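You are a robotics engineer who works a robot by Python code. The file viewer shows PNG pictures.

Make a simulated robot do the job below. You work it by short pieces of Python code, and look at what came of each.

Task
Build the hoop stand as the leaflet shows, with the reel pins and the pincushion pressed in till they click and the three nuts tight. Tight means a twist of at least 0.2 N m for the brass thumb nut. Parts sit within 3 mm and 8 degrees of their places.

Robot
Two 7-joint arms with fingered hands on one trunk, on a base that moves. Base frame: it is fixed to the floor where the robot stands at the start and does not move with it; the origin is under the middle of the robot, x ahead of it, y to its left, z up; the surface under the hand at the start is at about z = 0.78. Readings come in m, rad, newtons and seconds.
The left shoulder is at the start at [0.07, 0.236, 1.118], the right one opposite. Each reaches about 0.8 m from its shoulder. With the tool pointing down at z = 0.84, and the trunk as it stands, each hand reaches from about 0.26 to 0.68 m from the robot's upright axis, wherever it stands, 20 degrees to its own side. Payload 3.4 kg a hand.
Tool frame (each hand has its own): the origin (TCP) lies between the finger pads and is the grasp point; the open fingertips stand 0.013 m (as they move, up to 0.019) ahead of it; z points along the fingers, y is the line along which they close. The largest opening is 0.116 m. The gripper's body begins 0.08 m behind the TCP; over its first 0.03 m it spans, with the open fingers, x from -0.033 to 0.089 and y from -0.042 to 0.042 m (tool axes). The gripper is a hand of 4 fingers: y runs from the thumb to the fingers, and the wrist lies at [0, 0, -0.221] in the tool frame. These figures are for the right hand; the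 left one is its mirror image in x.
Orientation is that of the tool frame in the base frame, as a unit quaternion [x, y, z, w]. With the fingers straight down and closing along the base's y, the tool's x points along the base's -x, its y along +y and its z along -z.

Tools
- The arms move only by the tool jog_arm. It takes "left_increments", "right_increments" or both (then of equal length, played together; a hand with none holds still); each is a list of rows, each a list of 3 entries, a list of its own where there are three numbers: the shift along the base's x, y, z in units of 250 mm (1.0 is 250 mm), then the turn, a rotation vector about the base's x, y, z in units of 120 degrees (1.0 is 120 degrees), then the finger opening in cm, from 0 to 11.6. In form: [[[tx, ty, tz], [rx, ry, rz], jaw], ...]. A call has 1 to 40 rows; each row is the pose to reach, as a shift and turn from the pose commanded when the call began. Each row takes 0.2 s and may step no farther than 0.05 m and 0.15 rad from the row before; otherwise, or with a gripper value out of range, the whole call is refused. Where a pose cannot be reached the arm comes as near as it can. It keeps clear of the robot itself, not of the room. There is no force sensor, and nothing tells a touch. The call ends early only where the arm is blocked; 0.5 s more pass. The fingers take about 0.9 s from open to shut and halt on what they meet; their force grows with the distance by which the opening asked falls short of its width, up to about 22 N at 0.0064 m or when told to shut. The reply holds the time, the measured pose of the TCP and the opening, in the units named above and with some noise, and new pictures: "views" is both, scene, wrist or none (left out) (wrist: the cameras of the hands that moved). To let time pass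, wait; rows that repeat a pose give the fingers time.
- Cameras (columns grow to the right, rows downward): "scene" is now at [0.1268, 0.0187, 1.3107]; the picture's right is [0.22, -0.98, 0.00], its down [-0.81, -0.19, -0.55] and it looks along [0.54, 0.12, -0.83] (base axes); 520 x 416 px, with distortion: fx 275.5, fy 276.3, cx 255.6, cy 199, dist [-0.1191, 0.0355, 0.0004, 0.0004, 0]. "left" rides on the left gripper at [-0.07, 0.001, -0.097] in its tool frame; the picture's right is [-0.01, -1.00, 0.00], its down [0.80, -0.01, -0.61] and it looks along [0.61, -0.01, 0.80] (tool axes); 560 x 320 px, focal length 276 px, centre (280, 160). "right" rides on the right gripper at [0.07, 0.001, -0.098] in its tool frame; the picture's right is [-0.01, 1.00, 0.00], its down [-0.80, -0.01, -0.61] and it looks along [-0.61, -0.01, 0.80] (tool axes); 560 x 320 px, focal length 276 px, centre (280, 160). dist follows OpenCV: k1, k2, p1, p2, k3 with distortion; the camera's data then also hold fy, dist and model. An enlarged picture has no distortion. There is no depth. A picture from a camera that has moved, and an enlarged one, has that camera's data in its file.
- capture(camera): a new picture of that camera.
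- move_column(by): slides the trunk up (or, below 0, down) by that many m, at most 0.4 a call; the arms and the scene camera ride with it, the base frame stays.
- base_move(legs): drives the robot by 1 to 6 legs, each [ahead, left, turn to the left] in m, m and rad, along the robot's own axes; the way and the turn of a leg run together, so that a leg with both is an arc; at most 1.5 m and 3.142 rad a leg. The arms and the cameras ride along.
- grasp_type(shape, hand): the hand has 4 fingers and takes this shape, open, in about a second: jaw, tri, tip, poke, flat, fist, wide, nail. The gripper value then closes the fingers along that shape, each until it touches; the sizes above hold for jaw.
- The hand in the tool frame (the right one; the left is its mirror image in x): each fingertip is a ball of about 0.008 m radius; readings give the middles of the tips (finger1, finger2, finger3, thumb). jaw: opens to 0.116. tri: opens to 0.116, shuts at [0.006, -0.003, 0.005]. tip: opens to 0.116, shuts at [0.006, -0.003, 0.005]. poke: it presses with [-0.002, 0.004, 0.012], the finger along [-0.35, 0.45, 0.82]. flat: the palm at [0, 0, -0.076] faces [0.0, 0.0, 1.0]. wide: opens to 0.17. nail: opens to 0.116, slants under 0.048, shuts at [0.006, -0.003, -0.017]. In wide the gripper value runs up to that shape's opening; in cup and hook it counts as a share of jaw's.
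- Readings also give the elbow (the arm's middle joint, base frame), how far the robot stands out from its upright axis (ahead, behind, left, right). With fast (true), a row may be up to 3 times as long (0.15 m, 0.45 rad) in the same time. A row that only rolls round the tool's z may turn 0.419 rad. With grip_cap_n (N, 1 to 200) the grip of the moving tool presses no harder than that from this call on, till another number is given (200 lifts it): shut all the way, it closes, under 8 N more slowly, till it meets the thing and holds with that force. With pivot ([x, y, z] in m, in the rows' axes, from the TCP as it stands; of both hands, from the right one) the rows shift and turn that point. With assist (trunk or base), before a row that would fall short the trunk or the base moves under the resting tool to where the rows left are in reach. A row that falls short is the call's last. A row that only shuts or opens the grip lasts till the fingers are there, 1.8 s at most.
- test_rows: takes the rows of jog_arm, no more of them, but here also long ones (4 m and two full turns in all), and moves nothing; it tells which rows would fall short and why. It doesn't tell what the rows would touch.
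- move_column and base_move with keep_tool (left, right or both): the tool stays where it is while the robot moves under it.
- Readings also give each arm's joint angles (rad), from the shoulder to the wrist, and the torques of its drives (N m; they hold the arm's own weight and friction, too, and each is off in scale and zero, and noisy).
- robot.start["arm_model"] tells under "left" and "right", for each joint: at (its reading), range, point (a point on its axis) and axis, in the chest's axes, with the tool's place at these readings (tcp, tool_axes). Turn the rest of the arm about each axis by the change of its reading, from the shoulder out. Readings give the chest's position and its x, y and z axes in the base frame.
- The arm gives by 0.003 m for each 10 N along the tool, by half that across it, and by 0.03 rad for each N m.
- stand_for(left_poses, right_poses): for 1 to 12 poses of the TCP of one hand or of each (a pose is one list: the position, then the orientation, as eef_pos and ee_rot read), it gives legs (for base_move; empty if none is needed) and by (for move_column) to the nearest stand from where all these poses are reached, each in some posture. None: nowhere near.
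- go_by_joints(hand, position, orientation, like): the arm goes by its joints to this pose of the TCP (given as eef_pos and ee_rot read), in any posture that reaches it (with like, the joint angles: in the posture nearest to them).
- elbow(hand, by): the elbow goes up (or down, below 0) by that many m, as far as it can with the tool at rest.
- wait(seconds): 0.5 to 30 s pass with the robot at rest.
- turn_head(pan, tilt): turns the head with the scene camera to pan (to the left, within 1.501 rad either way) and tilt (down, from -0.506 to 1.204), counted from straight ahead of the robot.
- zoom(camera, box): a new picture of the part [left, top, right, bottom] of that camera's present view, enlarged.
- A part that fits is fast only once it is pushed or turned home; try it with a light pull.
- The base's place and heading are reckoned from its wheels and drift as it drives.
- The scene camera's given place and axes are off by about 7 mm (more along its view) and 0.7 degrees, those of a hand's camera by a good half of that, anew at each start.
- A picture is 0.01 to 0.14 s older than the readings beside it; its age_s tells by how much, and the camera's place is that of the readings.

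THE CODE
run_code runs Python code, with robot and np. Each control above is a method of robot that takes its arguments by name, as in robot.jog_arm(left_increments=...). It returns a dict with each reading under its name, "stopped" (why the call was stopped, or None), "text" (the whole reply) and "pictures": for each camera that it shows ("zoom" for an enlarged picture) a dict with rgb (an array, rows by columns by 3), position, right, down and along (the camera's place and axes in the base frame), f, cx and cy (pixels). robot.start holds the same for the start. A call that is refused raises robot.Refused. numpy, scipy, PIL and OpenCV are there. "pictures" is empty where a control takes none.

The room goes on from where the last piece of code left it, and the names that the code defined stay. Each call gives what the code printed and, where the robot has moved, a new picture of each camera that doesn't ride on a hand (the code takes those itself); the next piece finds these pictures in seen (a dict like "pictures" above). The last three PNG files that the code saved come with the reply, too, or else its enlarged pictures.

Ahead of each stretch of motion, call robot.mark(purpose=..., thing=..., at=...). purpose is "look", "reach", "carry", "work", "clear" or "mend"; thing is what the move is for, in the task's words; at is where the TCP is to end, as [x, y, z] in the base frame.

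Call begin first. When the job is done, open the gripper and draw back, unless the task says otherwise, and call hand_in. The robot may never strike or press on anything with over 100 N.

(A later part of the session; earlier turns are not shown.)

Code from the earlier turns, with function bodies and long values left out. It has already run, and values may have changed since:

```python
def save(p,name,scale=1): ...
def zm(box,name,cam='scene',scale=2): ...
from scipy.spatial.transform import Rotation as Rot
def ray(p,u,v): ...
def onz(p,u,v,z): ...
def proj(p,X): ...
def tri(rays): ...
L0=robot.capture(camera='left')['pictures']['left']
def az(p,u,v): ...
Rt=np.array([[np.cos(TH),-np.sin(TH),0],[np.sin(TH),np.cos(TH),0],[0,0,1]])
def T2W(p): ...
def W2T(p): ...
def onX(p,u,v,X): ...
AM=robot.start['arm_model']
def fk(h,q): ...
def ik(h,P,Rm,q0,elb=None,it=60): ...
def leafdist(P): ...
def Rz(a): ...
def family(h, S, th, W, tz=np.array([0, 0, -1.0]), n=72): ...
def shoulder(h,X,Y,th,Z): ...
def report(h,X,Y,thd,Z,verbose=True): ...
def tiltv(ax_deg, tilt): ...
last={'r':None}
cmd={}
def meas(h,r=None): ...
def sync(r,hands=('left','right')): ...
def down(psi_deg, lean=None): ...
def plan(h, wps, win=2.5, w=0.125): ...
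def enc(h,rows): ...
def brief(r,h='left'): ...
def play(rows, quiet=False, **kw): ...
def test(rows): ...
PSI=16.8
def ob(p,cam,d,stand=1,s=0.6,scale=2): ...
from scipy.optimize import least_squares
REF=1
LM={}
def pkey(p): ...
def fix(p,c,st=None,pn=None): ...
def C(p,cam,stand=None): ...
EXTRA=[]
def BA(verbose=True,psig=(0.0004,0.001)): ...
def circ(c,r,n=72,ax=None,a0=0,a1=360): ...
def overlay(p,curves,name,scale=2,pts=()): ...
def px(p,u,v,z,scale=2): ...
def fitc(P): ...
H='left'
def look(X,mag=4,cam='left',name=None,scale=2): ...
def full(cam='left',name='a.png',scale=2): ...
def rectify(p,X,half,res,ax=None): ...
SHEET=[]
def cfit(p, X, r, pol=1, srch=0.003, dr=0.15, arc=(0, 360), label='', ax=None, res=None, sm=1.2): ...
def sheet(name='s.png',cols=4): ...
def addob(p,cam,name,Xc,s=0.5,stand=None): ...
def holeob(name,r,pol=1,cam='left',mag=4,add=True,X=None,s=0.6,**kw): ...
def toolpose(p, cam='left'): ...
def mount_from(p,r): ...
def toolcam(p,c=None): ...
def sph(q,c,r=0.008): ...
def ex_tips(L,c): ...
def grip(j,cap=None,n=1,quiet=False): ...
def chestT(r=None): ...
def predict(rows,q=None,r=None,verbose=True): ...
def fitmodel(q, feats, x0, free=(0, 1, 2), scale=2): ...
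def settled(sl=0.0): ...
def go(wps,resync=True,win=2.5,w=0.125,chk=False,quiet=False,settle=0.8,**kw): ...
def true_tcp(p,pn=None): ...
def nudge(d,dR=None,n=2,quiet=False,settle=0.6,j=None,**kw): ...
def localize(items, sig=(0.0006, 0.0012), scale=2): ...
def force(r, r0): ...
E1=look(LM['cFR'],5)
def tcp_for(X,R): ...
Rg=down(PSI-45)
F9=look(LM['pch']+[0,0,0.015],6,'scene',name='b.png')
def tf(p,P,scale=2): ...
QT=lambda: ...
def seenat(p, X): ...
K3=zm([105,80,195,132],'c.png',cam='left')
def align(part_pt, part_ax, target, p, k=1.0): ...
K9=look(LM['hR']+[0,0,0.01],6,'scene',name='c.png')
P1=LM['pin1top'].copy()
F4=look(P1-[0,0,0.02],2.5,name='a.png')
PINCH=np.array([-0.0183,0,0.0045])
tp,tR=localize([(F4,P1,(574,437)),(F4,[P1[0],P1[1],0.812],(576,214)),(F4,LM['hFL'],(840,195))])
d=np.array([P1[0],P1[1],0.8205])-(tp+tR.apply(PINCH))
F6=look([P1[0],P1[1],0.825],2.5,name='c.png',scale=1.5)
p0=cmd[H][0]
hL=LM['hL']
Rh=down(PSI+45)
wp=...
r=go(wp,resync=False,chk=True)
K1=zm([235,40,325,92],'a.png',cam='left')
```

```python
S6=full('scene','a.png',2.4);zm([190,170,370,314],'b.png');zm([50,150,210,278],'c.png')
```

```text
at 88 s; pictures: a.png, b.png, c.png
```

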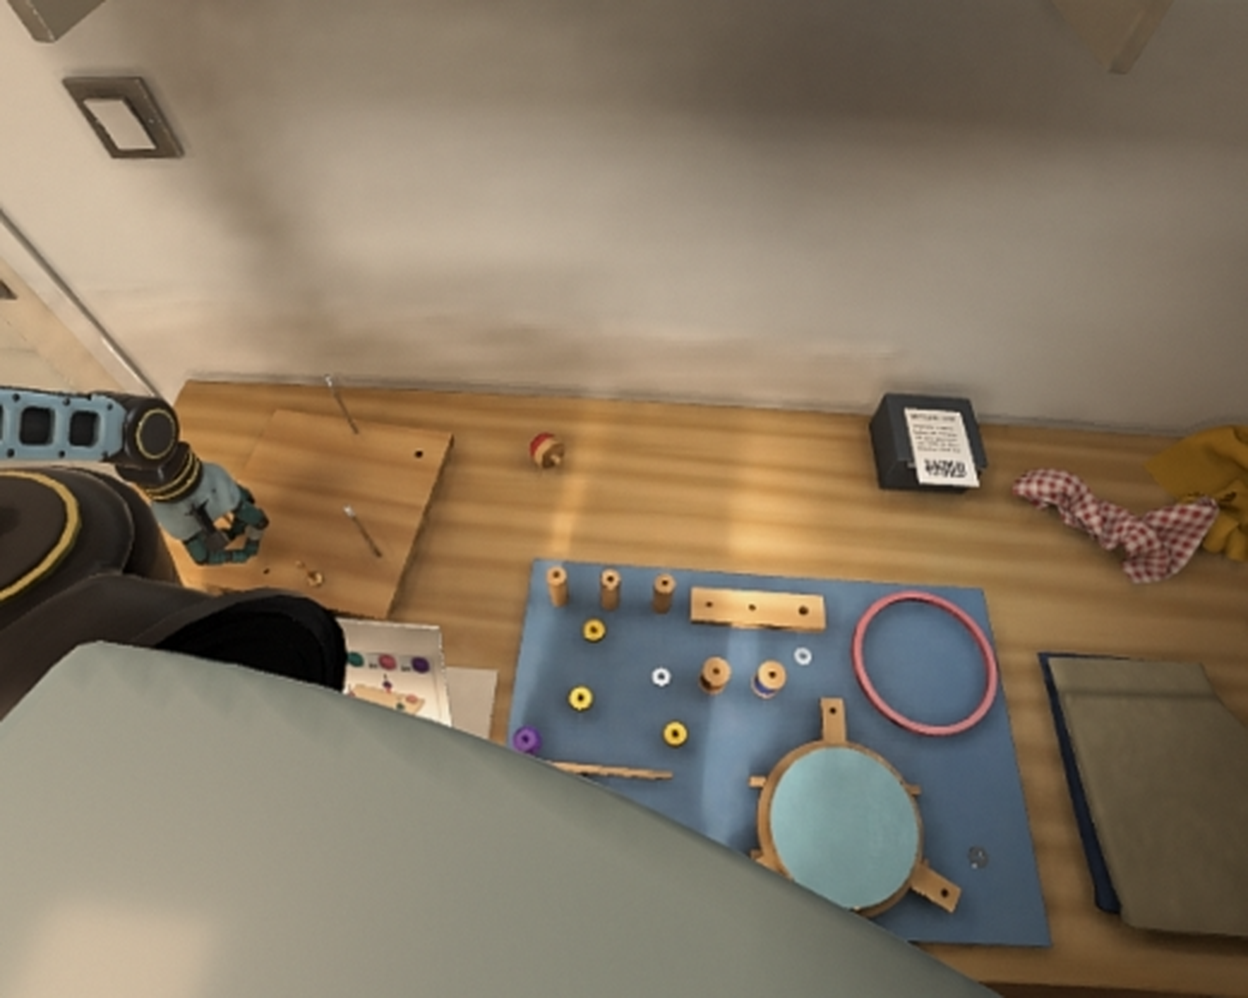

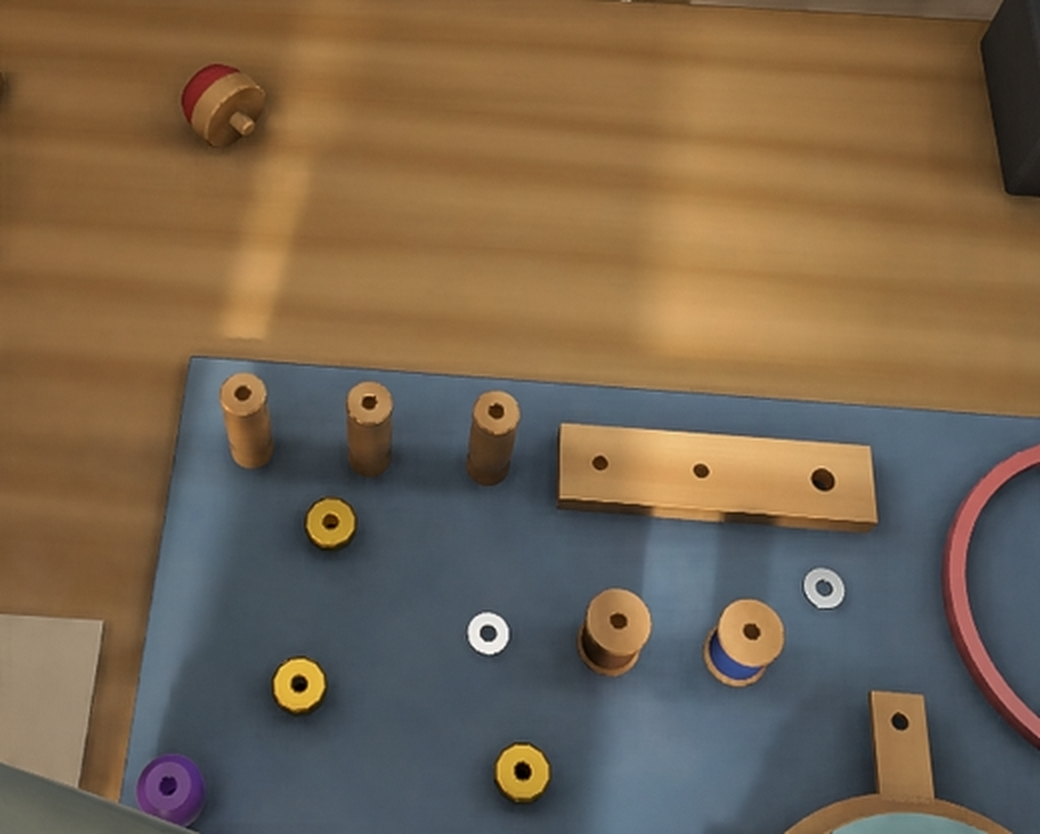

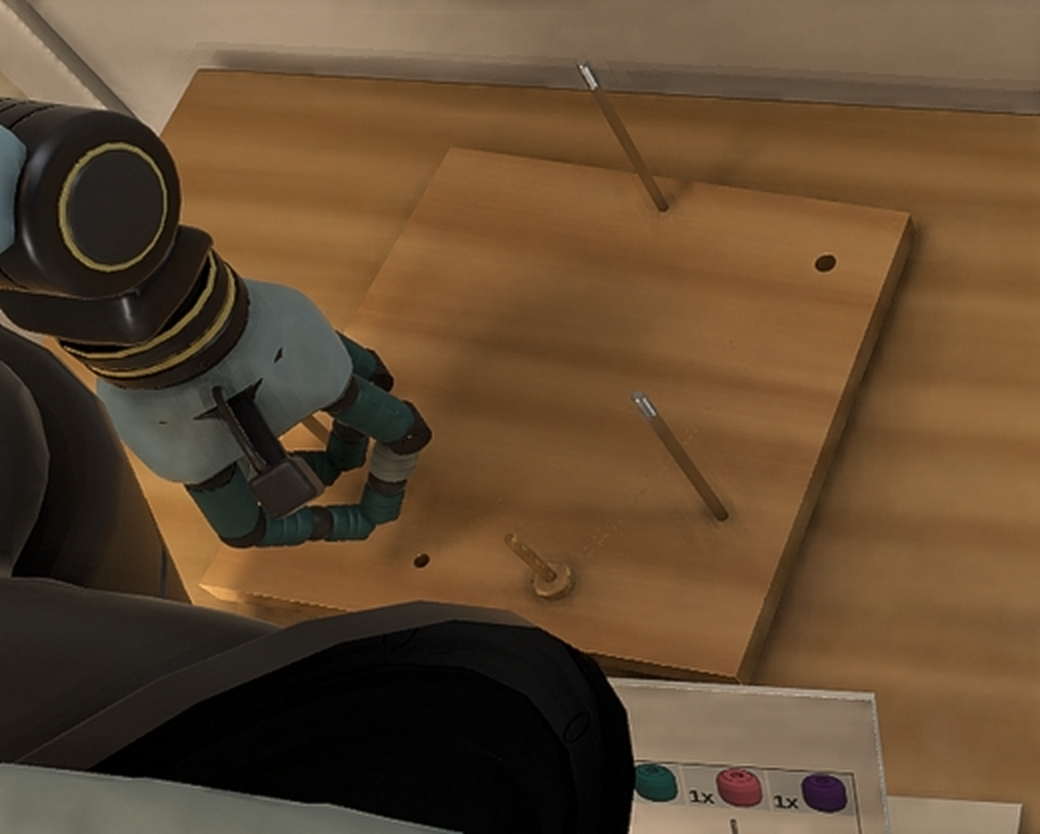

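```python
full('left','a.png');full('right','b.png');zm([330,170,520,400],'c.png')
```

```text
at 88 s; pictures: a.png, b.png, c.png
```

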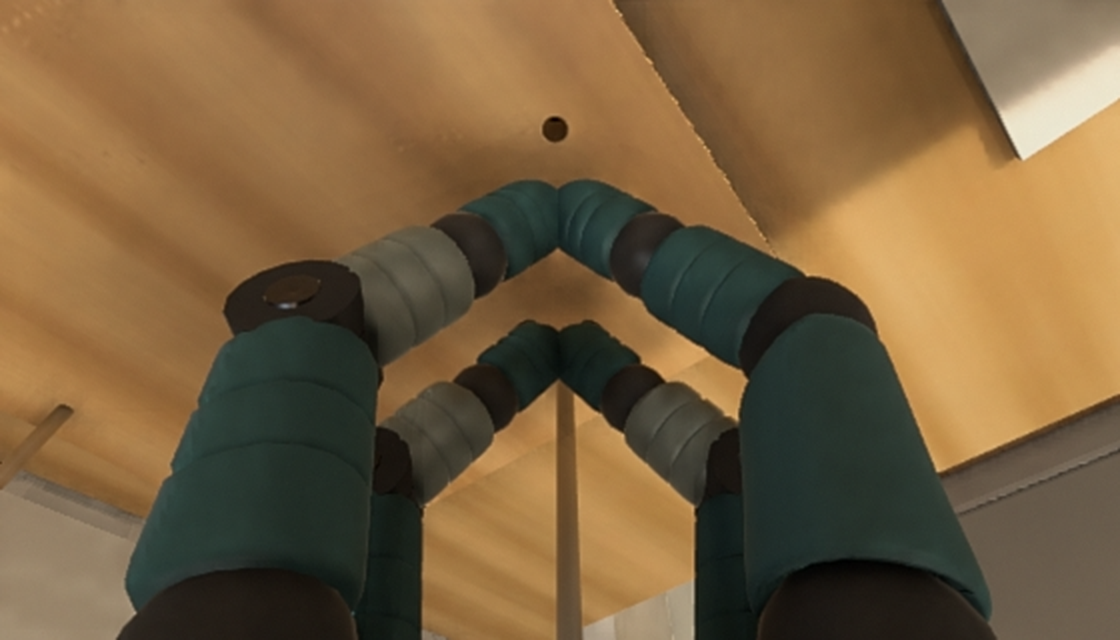

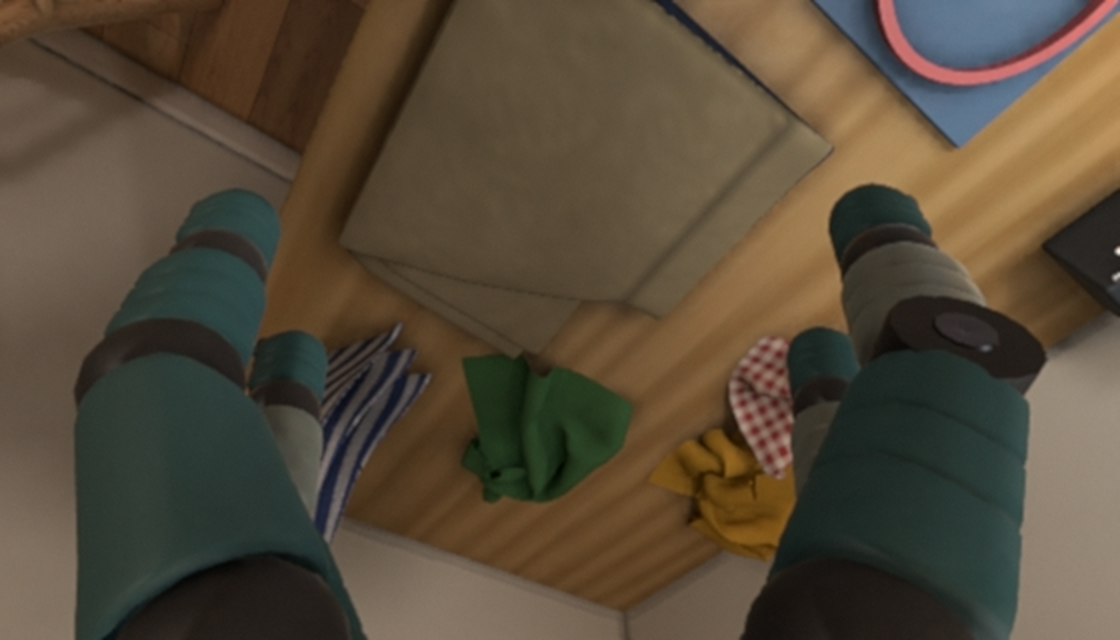

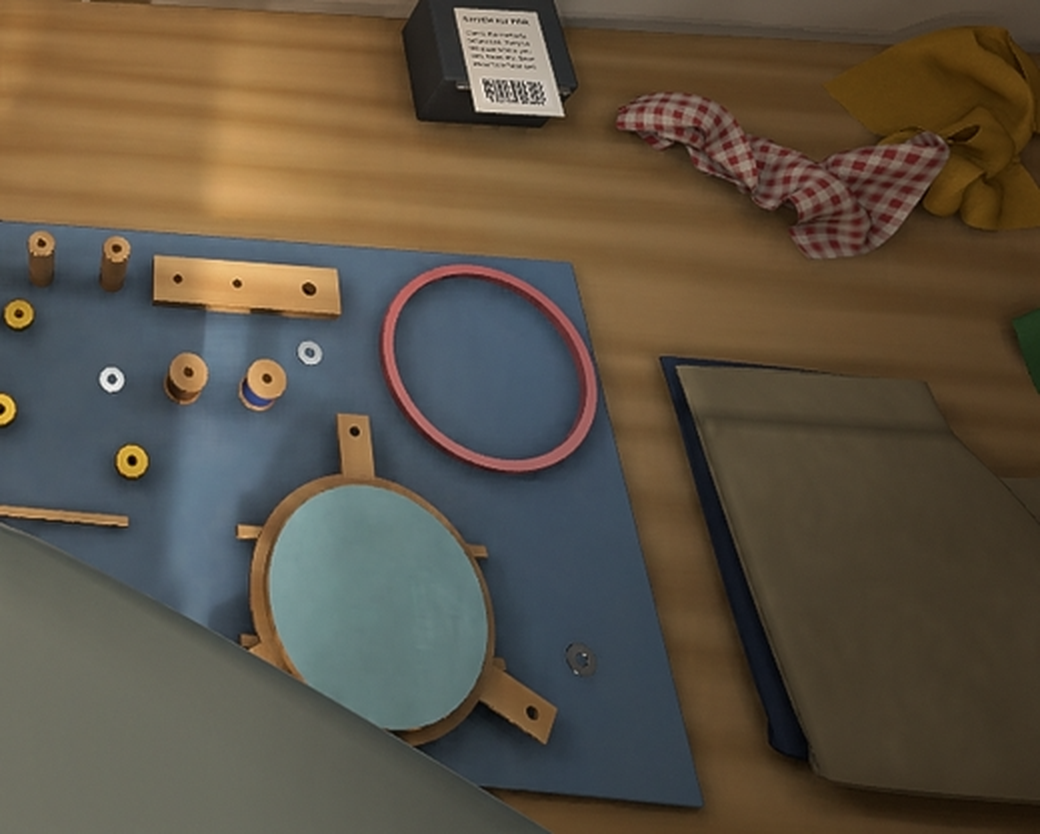

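```python
c,_,_=cfit(C(K1,'left',REF),LM['hL'],0.0035,1,srch=0.004);SHEET.clear();addob(K1,'left','hL',c);print((c-LM['hL'])*1000)
robot.mark(purpose='mend',thing='reel pin (slipped out of the fingers)',at=[float(x) for x in T2W([0.62,0.12,1.0])])
p0=cmd[H][0]
r=go([dict(p=[p0[0],p0[1],0.96],j=3,v=0.035),dict(p=T2W([0.62,0.26,0.99]),R=down(PSI+110),j=8),dict(p=T2W([0.62,0.12,1.0]),R=down(PSI+180),j=11.6)],resync=False,chk=True,w=0.14)
full('left','a.png');
```

```text
[0.2654 0.3043 0.    ]
pred q [ 1.31  1.74 -1.74  2.25  1.33 -1.21  2.55] elbow [0.44   0.3388 1.334 ] max ik err 0.0 min leaf clearance 0.087 at row 0 of 23 end 0.11 shelf 0.078
t=92.9 stop=None left p=[0.5591 0.2949 1.0013] err_mm=[0.2457 0.8219 1.3   ] rot_err_deg=[0.21 0.15 0.11] w=0.1157
   q=[1.185, 1.754, -1.614, 2.267, 1.342, -1.206, 2.56] tq=[3.23, 2.87, 4.68, 0.7, -0.05, 0.06, -0.02] elbowT=[0.4396 0.34   1.3385] chest=[0.2053, -0.0457, 1.3292]
   settled [0.5602 0.2938 1.0008] err_mm [ 1.3  -0.29  0.82] [0.24 0.15 0.07]
at 93 s; pictures: scene, a.png
```

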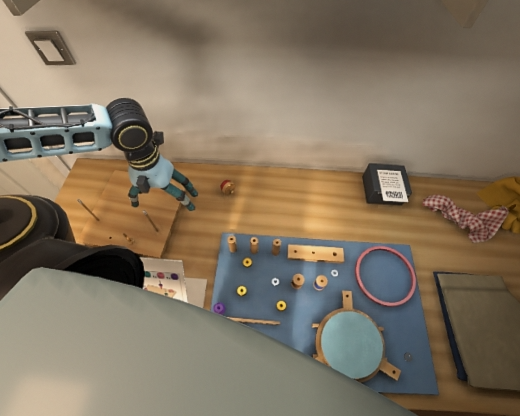

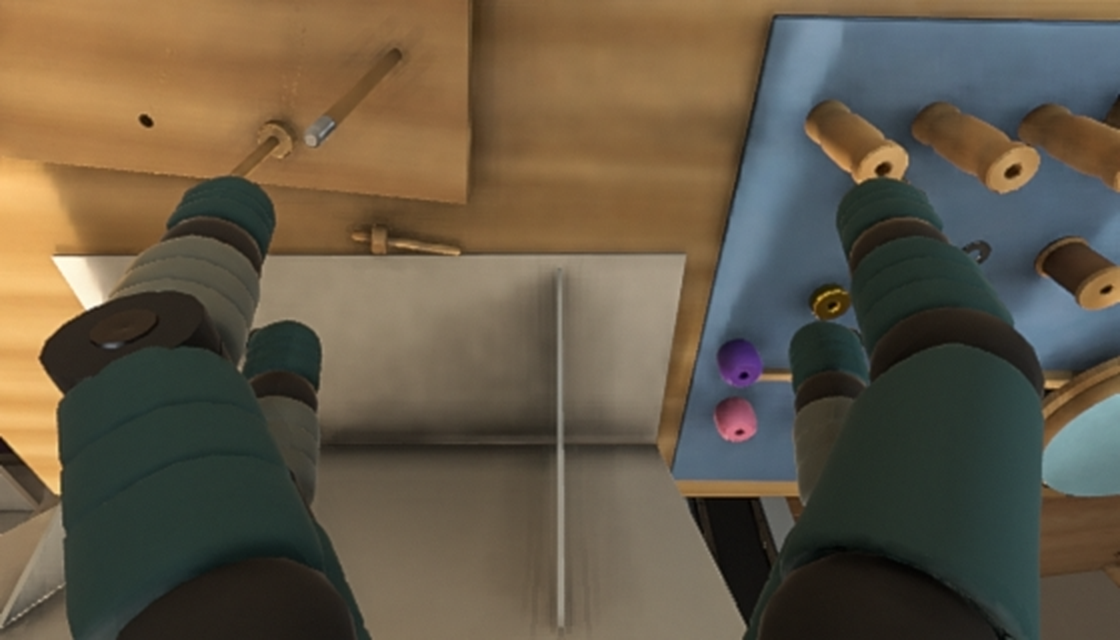

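```python
print('failed pinch: top in tool',onz(toolcam(F6),419/1.5,438/1.5,0.0221-0.0553))
M1=zm([150,80,260,143],'a.png',cam='left');M2=zm([230,110,400,320],'b.png',cam='left')
M3=look(T2W([0.78,0.035,0.8]),6,'scene',name='c.png')
```

```text
failed pinch: top in tool [-0.0191  0.0012 -0.0332]
at 93 s; pictures: a.png, b.png, c.png
```

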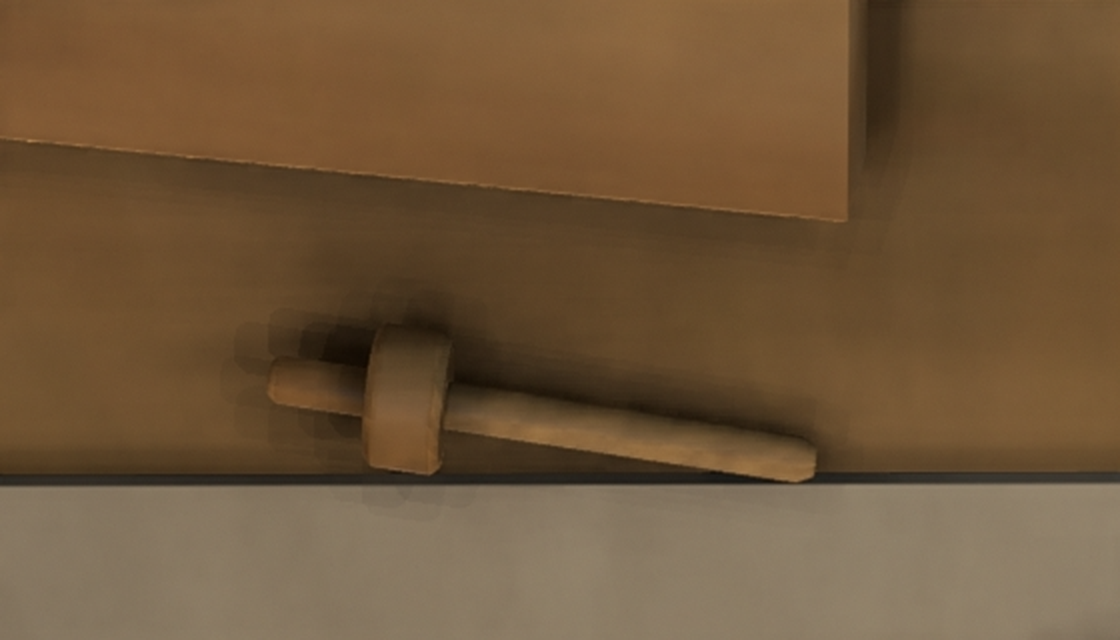

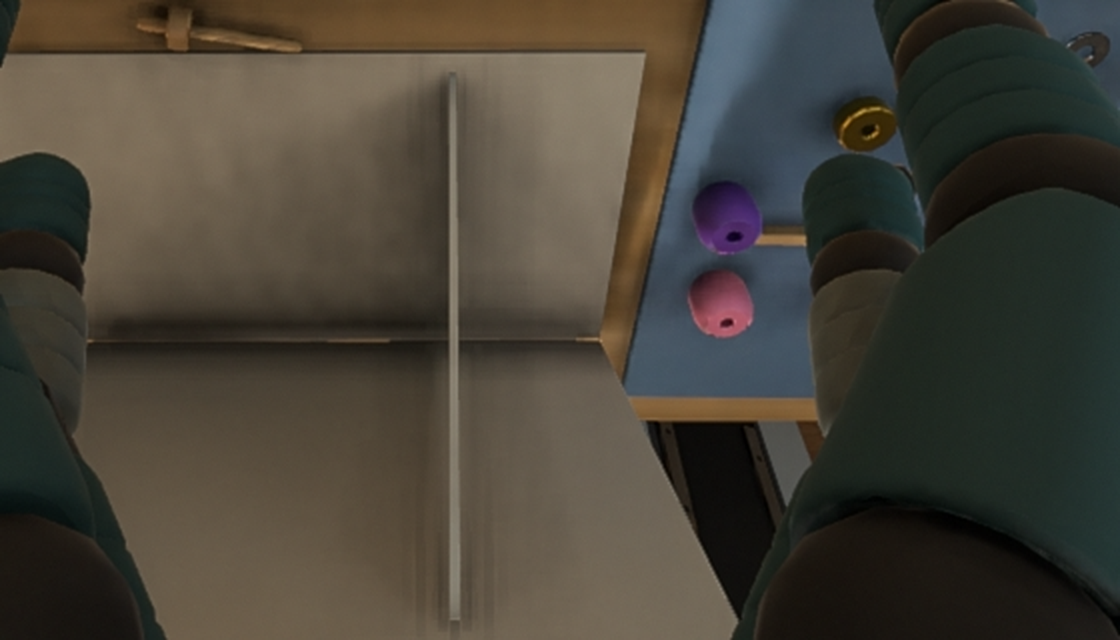

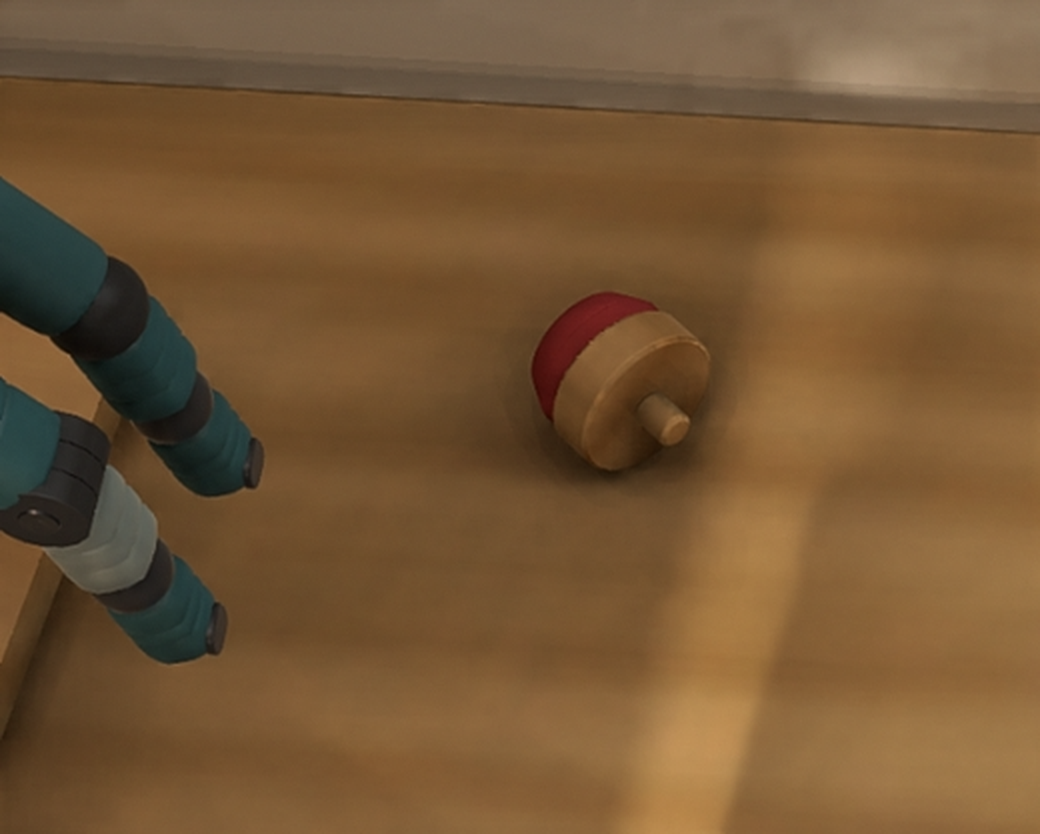

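```python
cM1,cM2,cM3=C(M1,'left'),C(M2,'left'),C(M3,'scene')
print('cNR check',W2T(px(cM1,848,221,0.7983)),W2T(LM['cNR']),'edge',W2T(px(cM1,0,138,0.7983)))
TZ=0.7803
for n_,uv,z in (('collar',(406,399),TZ+0.009),('tip',(812,460),TZ+0.003),('pegend',(272,381),TZ+0.011)): print(n_,W2T(px(cM1,*uv,z)))
print('collar dia',np.linalg.norm(px(cM1,412,322,TZ+.009)-px(cM1,400,473,TZ+.009)),'width',np.linalg.norm(px(cM1,363,400,TZ+.016)-px(cM1,446,408,TZ+.016)))
print('foot edge top',W2T(px(cM1,600,485,TZ+0.003)),'bottom',W2T(px(cM1,600,474,TZ)))
print('rib foot',W2T(px(cM2,452,73,TZ+0.003)),'foot corner',W2T(px(cM2,645,53,TZ+.003)),'hinge',W2T(px(cM2,600,340,TZ+.003)))
o,d=ray(cM2,455/2,620/2);o=W2T(o);d=W2T(d)
for z in (0.95,0.97,0.99,1.0,1.01): print(z,o+d*(z-o[2])/d[2],'leaf X there',0.322+(z-0.79)*0.55)
print('column',W2T(onz(cM2,350,212,0.78)))
cF=C(F9,'scene');print('plate thickness check',px(cF,660,520,0.7983))
```

```text
cNR check [0.5454 0.1734 0.7983] [0.5467 0.1734 0.7981] edge [0.555  0.2687 0.7983]
collar [0.5165 0.2324 0.7893]
tip [0.5045 0.1839 0.7833]
pegend [0.52   0.2477 0.7913]
collar dia 0.0221469675523534 width 0.009961744873069429
foot edge top [0.5006 0.2119 0.7833] bottom [0.5004 0.2125 0.7803]
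rib foot [0.4918 0.1187 0.7833] foot corner [0.5026 0.0353 0.7833] hinge [0.3123 0.0329 0.7833]
0.95 [0.3457 0.1163 0.95  ] leaf X there 0.41
0.97 [0.3927 0.1168 0.97  ] leaf X there 0.421
0.99 [0.4396 0.1173 0.99  ] leaf X there 0.432
1.0 [0.4631 0.1176 1.    ] leaf X there 0.4375
1.01 [0.4866 0.1178 1.01  ] leaf X there 0.443
column [ 0.2262 -0.0416  0.78  ]
plate thickness check [0.6827 0.3635 0.7983]
at 93 s; pictures: none, as the robot has not moved
```

```python
def onx(q,u,v,x):
    o,d=ray(q,(u+.5)/2-.5,(v+.5)/2-.5);return o+d*(x-o[0])/d[0]
q=toolcam(L0)
for nme,dip,pip in (('0',(652,252),(808,335)),('2.7',(718,256),(878,345)),('5.6',(785,260),(940,368)),('11.6',(900,262),(957,378))):
    print(nme,onx(q,*dip,-0.019),onx(q,*pip,-0.019))
print('DIP ball radius',np.linalg.norm(onx(q,680,262,-.019)-onx(q,757,245,-.019))/2)
# pincushion pose from the head camera
fp=[(0.0221,0,[(580,440),(590,400),(615,365),(650,342),(685,335),(707,352),(710,380),(608,470),(588,460)]),(0.0221,-0.013,[(553,415),(560,380),(590,342),(625,318),(658,311)]),(0.0042,0.014,[(661,437),(668,420),(683,413),(689,424),(680,440),(668,445)])]
def fitgen(q,feats,c0,a0,zfix=None,scale=2):
    a0=np.array(a0,float);a0/=np.linalg.norm(a0);B=Rot.align_vectors([a0],[[0,0,1]])[0].as_matrix()
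    def un(x):
        a=B@np.array([x[3],x[4],1.]);return x[:3],a/np.linalg.norm(a)
    def res(x):
        c,a=un(x);out=[]
        for r_,dz,P in feats:
            cv=proj(q,circ(c+a*dz,r_,720,ax=a))
            for u in P:
                u=(np.array(u)+.5)/scale-.5;i=np.linalg.norm(cv-u,axis=1).argmin();t=cv[(i+1)%720]-cv[i-1];t/=np.linalg.norm(t)
                out.append(t[0]*(u-cv[i])[1]-t[1]*(u-cv[i])[0])
        if zfix is not None: out.append((zfix(c,a))/0.0002)
        return np.array(out)
    s=least_squares(res,np.r_[c0,0,0],x_scale=[1e-3]*3+[.02]*2);c,a=un(s.x);return c,a,np.sqrt((s.fun**2).mean())
zf=lambda c,a: min(c[2]-0.0221*np.sqrt(1-a[2]**2),c[2]-0.013*a[2]-0.0221*np.sqrt(1-a[2]**2))-TZ
pcc,pca,e=fitgen(cM3,fp,px(cM3,645,402,0.803),T2W([-0.7,-0.7,0.1]),zf);print(W2T(pcc),W2T(pca),e)
overlay(cM3,[circ(pcc,0.0221,60,pca),circ(pcc-0.013*pca,0.0221,60,pca),circ(pcc+0.014*pca,0.0042,20,pca)],'a.png');
```

```text
0 [-0.019  -0.0163 -0.0107] [-0.019  -0.0359 -0.0342]
2.7 [-0.019  -0.0279 -0.012 ] [-0.019  -0.0451 -0.0364]
5.6 [-0.019  -0.0394 -0.0133] [-0.019  -0.0514 -0.0412]
11.6 [-0.019  -0.0594 -0.0139] [-0.019  -0.0526 -0.0432]
DIP ball radius 0.008166091147283443
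[0.7847 0.0026 0.8037] [-0.6986 -0.7067  0.1118] 1.7901257596551792
at 93 s; pictures: a.png
```

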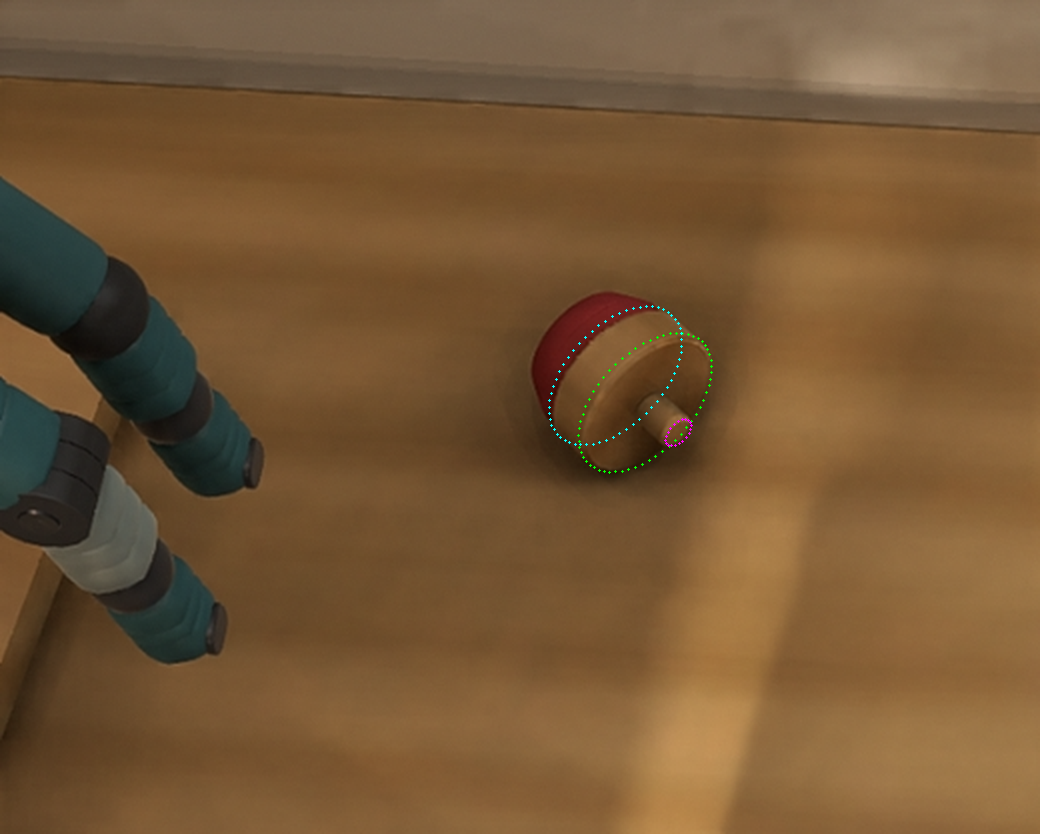

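```python
def handspheres(j):
    w=np.array([0,2.7,5.6,11.6]);ty=j/200+0.007
    dy=np.interp(j,w,[.0163,.028,.0394,.0594]);dz=np.interp(j,w,[-.0107,-.012,-.0133,-.014]);py=np.interp(j,w,[.036,.045,.0514,.053]);pz=np.interp(j,w,[-.034,-.0364,-.041,-.043])
    S=[]
    for sx in (-1,1):
        for sy in (-1,1):
            ch=np.array([[.019*sx,ty*sy,.0045,.008],[.019*sx,dy*sy,dz,.0088],[.019*sx,py*sy,pz,.0135],[.019*sx,.03*sy,-.082,.0125]])
            for a,b in zip(ch[:-1],ch[1:]):
                for t in np.linspace(0,1,4,endpoint=False): S.append((*(a*(1-t)+b*t),f'f{sx}{sy}'))
    for z in (-.10,-.12):
        for sx in (-1,1):
            for sy in (-1,0,1): S.append((.015*sx,.024*sy,z,.021,'body'))
    for z in (-.15,-.17,-.19): S.append((0,0,z,.04,'neck'))
    S+= [(0,0,-.221,.052,'wrist'),(-.073,0,-.102,.021,'cam'),(-.05,0,-.12,.014,'camarm'),(.038,0,-.13,.017,'plug')]
    return np.array([s[:4] for s in S],float),[s[4] for s in S]
def sd_cyl(c,r,z0,z1):
    def f(P):
        a=np.hypot(P[:,0]-c[0],P[:,1]-c[1])-r;b=np.maximum(z0-P[:,2],P[:,2]-z1)
        return np.hypot(np.maximum(a,0),np.maximum(b,0))+np.minimum(np.maximum(a,b),0)
    return f
def sd_box(c,half,yaw=0):
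    def f(P):
        d=np.abs((P-c)@Rz(yaw))-half;return np.linalg.norm(np.maximum(d,0),axis=1)+np.minimum(d.max(1),0)
    return f
def sd_rib(Y):
    n=np.array([0.204,0.059]);n/=np.linalg.norm(n)
    def f(P):
        e=np.maximum((P[:,0]-0.492)*n[0]+(P[:,2]-0.783)*n[1],P[:,2]-0.99);e=np.maximum(e,0.322+(P[:,2]-0.79)*0.55-P[:,0]);return np.hypot(np.maximum(e,0),P[:,1]-Y)-0.002
    return f
LT=lambda n: W2T(LM[n])
PYAW=np.arctan2(*(LT('cFR')-LT('cNR'))[1::-1]);print(np.degrees(PYAW),np.linalg.norm(LT('cFR')-LT('cNR')))
PCEN=(LT('cFR')+LT('cNR'))/2+Rz(PYAW)@[0,0.125,0];PCEN[2]=0.7893
OB=dict(leaf=leafdist,rib1=sd_rib(0.118),rib2=sd_rib(0.357),foot=sd_box(np.array([0.407,0.237,0.7818]),np.array([0.095,0.203,0.0015])),
 table=lambda P:np.where(P[:,0]>0.22,P[:,2]-TZ,1),mat=sd_box(np.array([0.456,-0.27,0.7835]),np.array([0.187,0.28,0.003])),plate=sd_box(PCEN,np.array([0.1345,0.125,0.009]),PYAW),
 holder=sd_box(np.array([0.59,-0.26,0.7945]),np.array([0.02,0.078,0.008])),shelf=lambda P:np.hypot(np.maximum(0.63-P[:,0],0),np.maximum(1.385-P[:,2],0)),wall=lambda P:0.89-P[:,0],
 pinR=sd_cyl(LT('hR'),0.003,0.8,0.854),collarR=sd_cyl(LT('hR'),0.009,0.79,0.8083),pc=sd_cyl([0.795,0.012],0.032,0.78,0.826),hoop=sd_cyl([0.362,-0.335],0.082,0.78,0.822),ring=sd_cyl([0.535,-0.455],0.082,0.78,0.80))
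for k in 'FRL': OB['rod'+k]=sd_cyl(LT('foot'+k),0.003,0.79,0.9195)
for k in ('sp1','sp2','sp3'): OB[k]=sd_cyl(LT(k),0.011,0.78,0.857)
for k in ('brown','blue'): OB[k]=sd_cyl(LT(k),0.0155,0.78,0.8275)
for k in ('nut1','nut2','nut3'): OB[k]=sd_cyl(LT(k),0.0125,0.78,0.801)
OB['purple']=sd_cyl(LT('purple'),0.015,0.78,0.818);OB['pink']=sd_cyl([0.363,-0.02],0.015,0.78,0.818);OB['teal']=sd_cyl([0.36,-0.088],0.015,0.78,0.818)
def clear(rows,skip=(),arm=True,thr=0.025,load=None,r=None,q=None,dz=0):
    r=r or last['r'];cp,cR=chestT(r);cp=cp+[0,0,dz];q=np.array(r['left_joint angles'] if q is None else q);best={};emax=0;lim=9
    rg=np.array(AM['left']['range'])
    for i,(p,R,j) in enumerate(rows):
        S,nm=handspheres(j)
        if load is not None: S=np.vstack([S,load]);nm=nm+['load']*len(load)
        P=(R.apply(S[:,:3])+p)@Rt;rad=S[:,3]
        if arm:
            q,e,pts=ik('left',cR.T@(p-cp),cR.T@R.as_matrix(),q,it=8);emax=max(emax,e);lim=min(lim,np.minimum(q-rg[:,0],rg[:,1]-q).min())
            A=(pts@cR.T+cp)@Rt;s=np.linspace(0,1,10)[:,None]
            P=np.vstack([P,A[1]*(1-s)+A[3]*s,A[3]*(1-s)+A[5]*s,A[3]]);rad=np.r_[rad,[.052]*10,[.044]*10,.066];nm=nm+['upper']*10+['fore']*10+['elbow']
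        for k,f in OB.items():
            if k in skip: continue
            d=f(P)-rad;m=d.argmin()
            if k not in best or d[m]<best[k][0]: best[k]=(d[m],nm[m],i)
    print(len(rows),'rows;',', '.join(f'{k} {v[0]*1000:.0f}mm({v[1]},{v[2]})' for k,v in sorted(best.items(),key=lambda t:t[1][0]) if v[0]<thr))
    if arm: print('   ik err',round(emax,4),'joint margin',round(lim,2),'end q',q.round(2),'elbow',A[3])
    return q
FAR=np.array([0.019,0,0.0045])
COL=T2W([0.5172,0.2324,TZ+0.0102]);paz=76
def lean(az_deg,deg): # rotation vector that leans the hand's body toward table azimuth az
    a=np.radians(az_deg+PSI);return np.radians(deg)*np.array([-np.sin(a),np.cos(a),0])
Rp=down(PSI+paz,lean(paz-90,6))
g=COL-Rp.apply(FAR)
wp=[dict(p=T2W([0.565,0.135,0.95]),R=down(PSI+110,lean(paz-90,4)),j=4),dict(p=g+T2W([0.022,-0.015,0.085]),R=Rp,j=2.4,v=0.025),dict(p=g+[0,0,0.045],j=2.3,v=0.02)]
clear(plan(H,wp+[dict(p=g,v=0.01)]),thr=0.04);
```

```text
-5.440264755830077 0.2702307967209974
24 rows; table 0mm(f-11,23), plate 1mm(f11,23), foot 1mm(f-1-1,23), leaf 20mm(wrist,19), rodR 21mm(f11,14), rib1 27mm(cam,23), collarR 36mm(f11,23), pinR 38mm(f11,19)
   ik err 0.0 joint margin 0.22 end q [ 0.8   1.52 -2.01  1.87  1.01 -0.55  0.86] elbow [0.4759 0.3191 1.2929]
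at 93 s; pictures: none, as the robot has not moved
```

```python
robot.mark(purpose='mend',thing='reel pin (pick it up from the table)',at=[float(x) for x in g])
r=go(wp,resync=False,chk=True,w=0.14)
full('left','a.png');N1=look(COL+T2W([0,-0.015,0]),2.5,name='b.png')
```

```text
pred q [ 0.84  1.68 -1.96  2.03  1.06 -0.65  0.77] elbow [0.4499 0.3345 1.3241] max ik err 0.0 min leaf clearance 0.023 at row 17 of 18 end 0.023 shelf 0.078
t=97.0 stop=None left p=[0.4305 0.3514 0.8389] err_mm=[ 1.1474 -1.614  -1.0753] rot_err_deg=[-0.08 -0.24  0.29] w=0.0236
   q=[0.813, 1.676, -1.948, 2.03, 1.033, -0.639, 0.798] tq=[1.37, 6.88, 2.29, 1.49, -0.03, -0.09, 0.02] elbowT=[0.4518 0.3365 1.3256] chest=[0.2052, -0.0455, 1.3297]
   settled [0.428  0.3526 0.8393] err_mm [-1.32 -0.46 -0.69] [-0.04 -0.18  0.21]
at 97 s; pictures: scene, a.png, b.png
```

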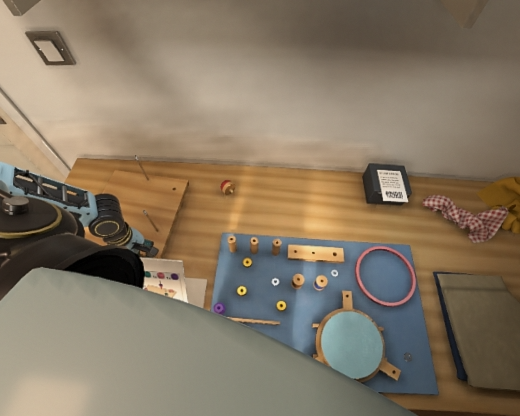

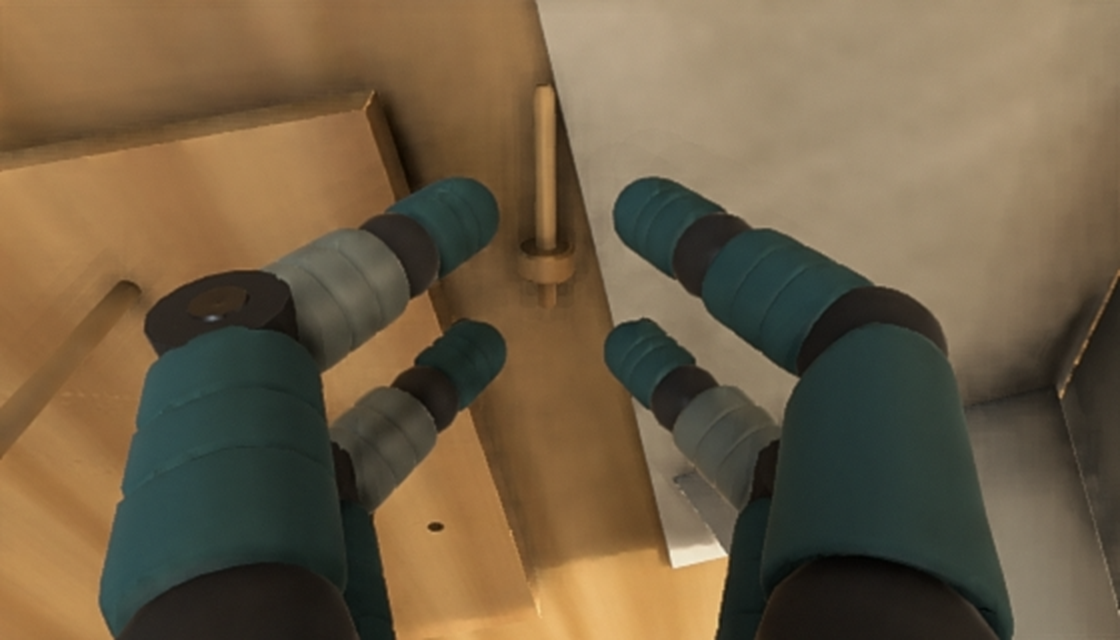

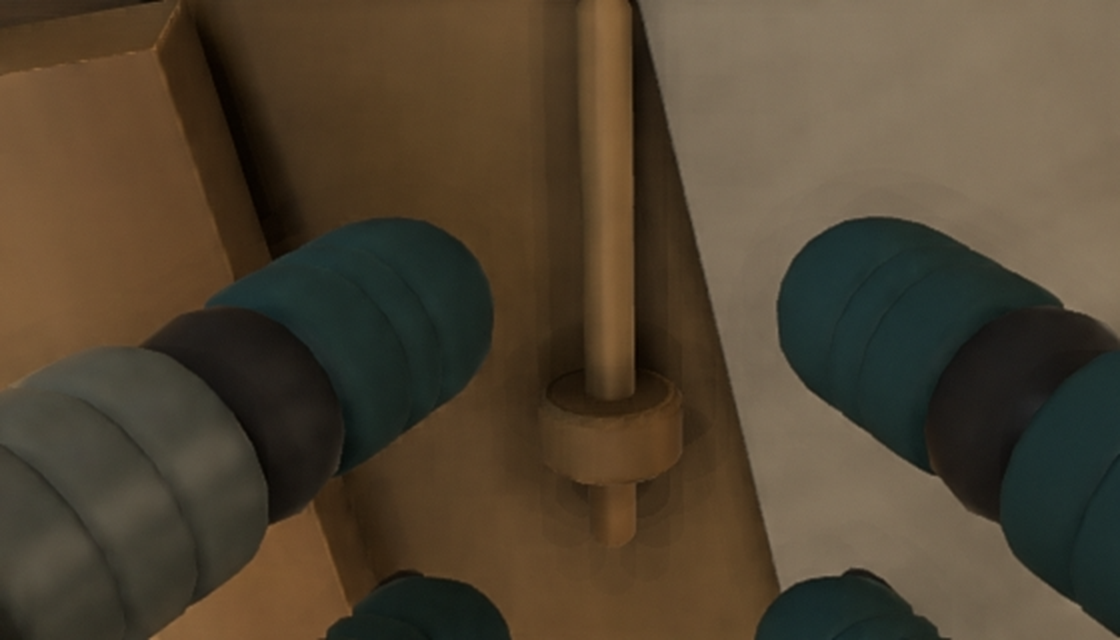

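```python
c,_,_=cfit(C(look(LM['hL'],5),'left',REF),LM['hL'],0.0035,1,srch=0.004);SHEET.clear();print((c-LM['hL'])*1000)
N2=look(LM['hL'],5)
tp,tR=localize([(N1,LM['cNR'],(155,50)),(N2,LM['hL'],seenat(N2,c))])
localize([(M1,LM['cNR'],(848,221))]);cM1=C(M1,'left');cN1=C(N1,'left')
X,e=tri([ray(cM1,203,199.5),ray(cN1,306,210.5)]);print(W2T(X),e,W2T(px(cN1,612,421,TZ+0.009)))
o,d=ray(cN1,90,1.5);print('table z',o[2]+d[2]*((LM['cNR'][:2]-o[:2])@d[:2])/(d[:2]@d[:2]))
COL=px(cN1,612,421,TZ+0.009)+[0,0,0.0012]
d=COL-(tp+tR.apply(FAR));print(d*1000)
r=nudge(d+[0,0,0.008],n=4,j=2.3)
N1=look(COL+T2W([0,-0.012,0]),2.5,name='a.png')
```

```text
[-1.1973  1.7867  0.    ]
pose error mm/mrad [ 1.35 -1.49  0.03 -0.85 -0.74  0.55] res [-1.4 -0.6  0.6  0. ]
pose error mm/mrad [ 0.63  0.25 -0.32  0.29 -0.95 -0.18] res [-0.  -0.5]
[0.5159 0.2333 0.7859] [0.00017408631689117728, 0.00017408631689109802] [0.5157 0.231  0.7893]
table z 0.7825287420889476
[ -0.9944   0.2472 -44.228 ]
t=98.2 stop=None left p=[0.4292 0.3519 0.803 ] err_mm=[ 0.8418 -1.3611 -0.7474] rot_err_deg=[-0.    0.    0.28] w=0.0236
   q=[0.77, 1.548, -1.979, 1.906, 0.991, -0.559, 0.869] tq=[1.67, 6.67, 1.98, 1.05, -0.02, 0.03, 0.02] elbowT=[0.4728 0.3229 1.2986] chest=[0.2055, -0.0455, 1.3297]
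   settled [0.4275 0.3517 0.8028] err_mm [-0.87 -1.57 -0.93] [-0.03 -0.13  0.17]
at 98 s; pictures: scene, a.png
```

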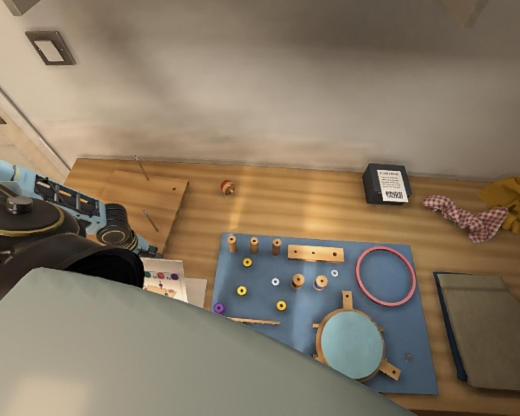

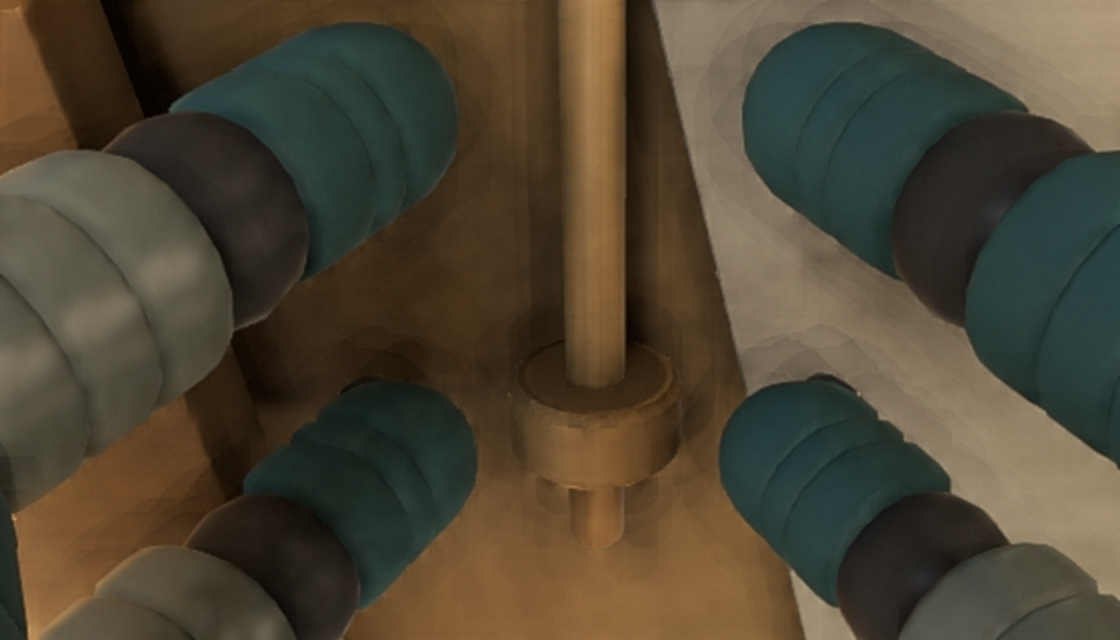

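```python
q=toolcam(N1)
fp=[(0.008,0,[(521,378),(545,352),(650,352),(672,378),(650,401),(597,412),(545,401)]),(0.009,0.001,[(513,388),(682,388)]),(0.009,0.0095,[(520,452),(555,481),(597,488),(640,481),(672,457)])]
cc,aa,e=fitgen(q,fp,[0.014,0,0.013],[1,0,-0.12]);print(cc+aa*0.00475,aa,e)
tp,tR=true_tcp(N1);print('collar world',W2T(tp+tR.apply(cc+aa*0.00475)),'from table height',tR.inv().apply(px(C(N1,'left'),597,408,TZ+0.009)-tp))
```

```text
[0.028  0.0011 0.0245] [ 0.9915 -0.0014 -0.1303] 1.251211246978801
collar world [0.5162 0.2407 0.7783] from table height [0.0189 0.0011 0.0135]
at 98 s; pictures: none, as the robot has not moved
```

```python
def height_below(p,top_uv,bot_uv,ztop):
    X=px(p,*top_uv,ztop);o,d=ray(p,(bot_uv[0]+.5)/2-.5,(bot_uv[1]+.5)/2-.5);t=((X[:2]-o[:2])@d[:2])/(d[:2]@d[:2]);return ztop-(o[2]+d[2]*t),np.linalg.norm(o[:2]+d[:2]*t-X[:2])
print(height_below(C(E1,'left'),(573,348),(702,237),0.7983))
N3=look(LM['cNR'],5,name='a.png');N4=zm([250,135,330,195],'b.png',cam='left')
```

```text
(np.float64(0.01936513386327665), np.float64(0.000638557329505127))
at 98 s; pictures: a.png, b.png
```

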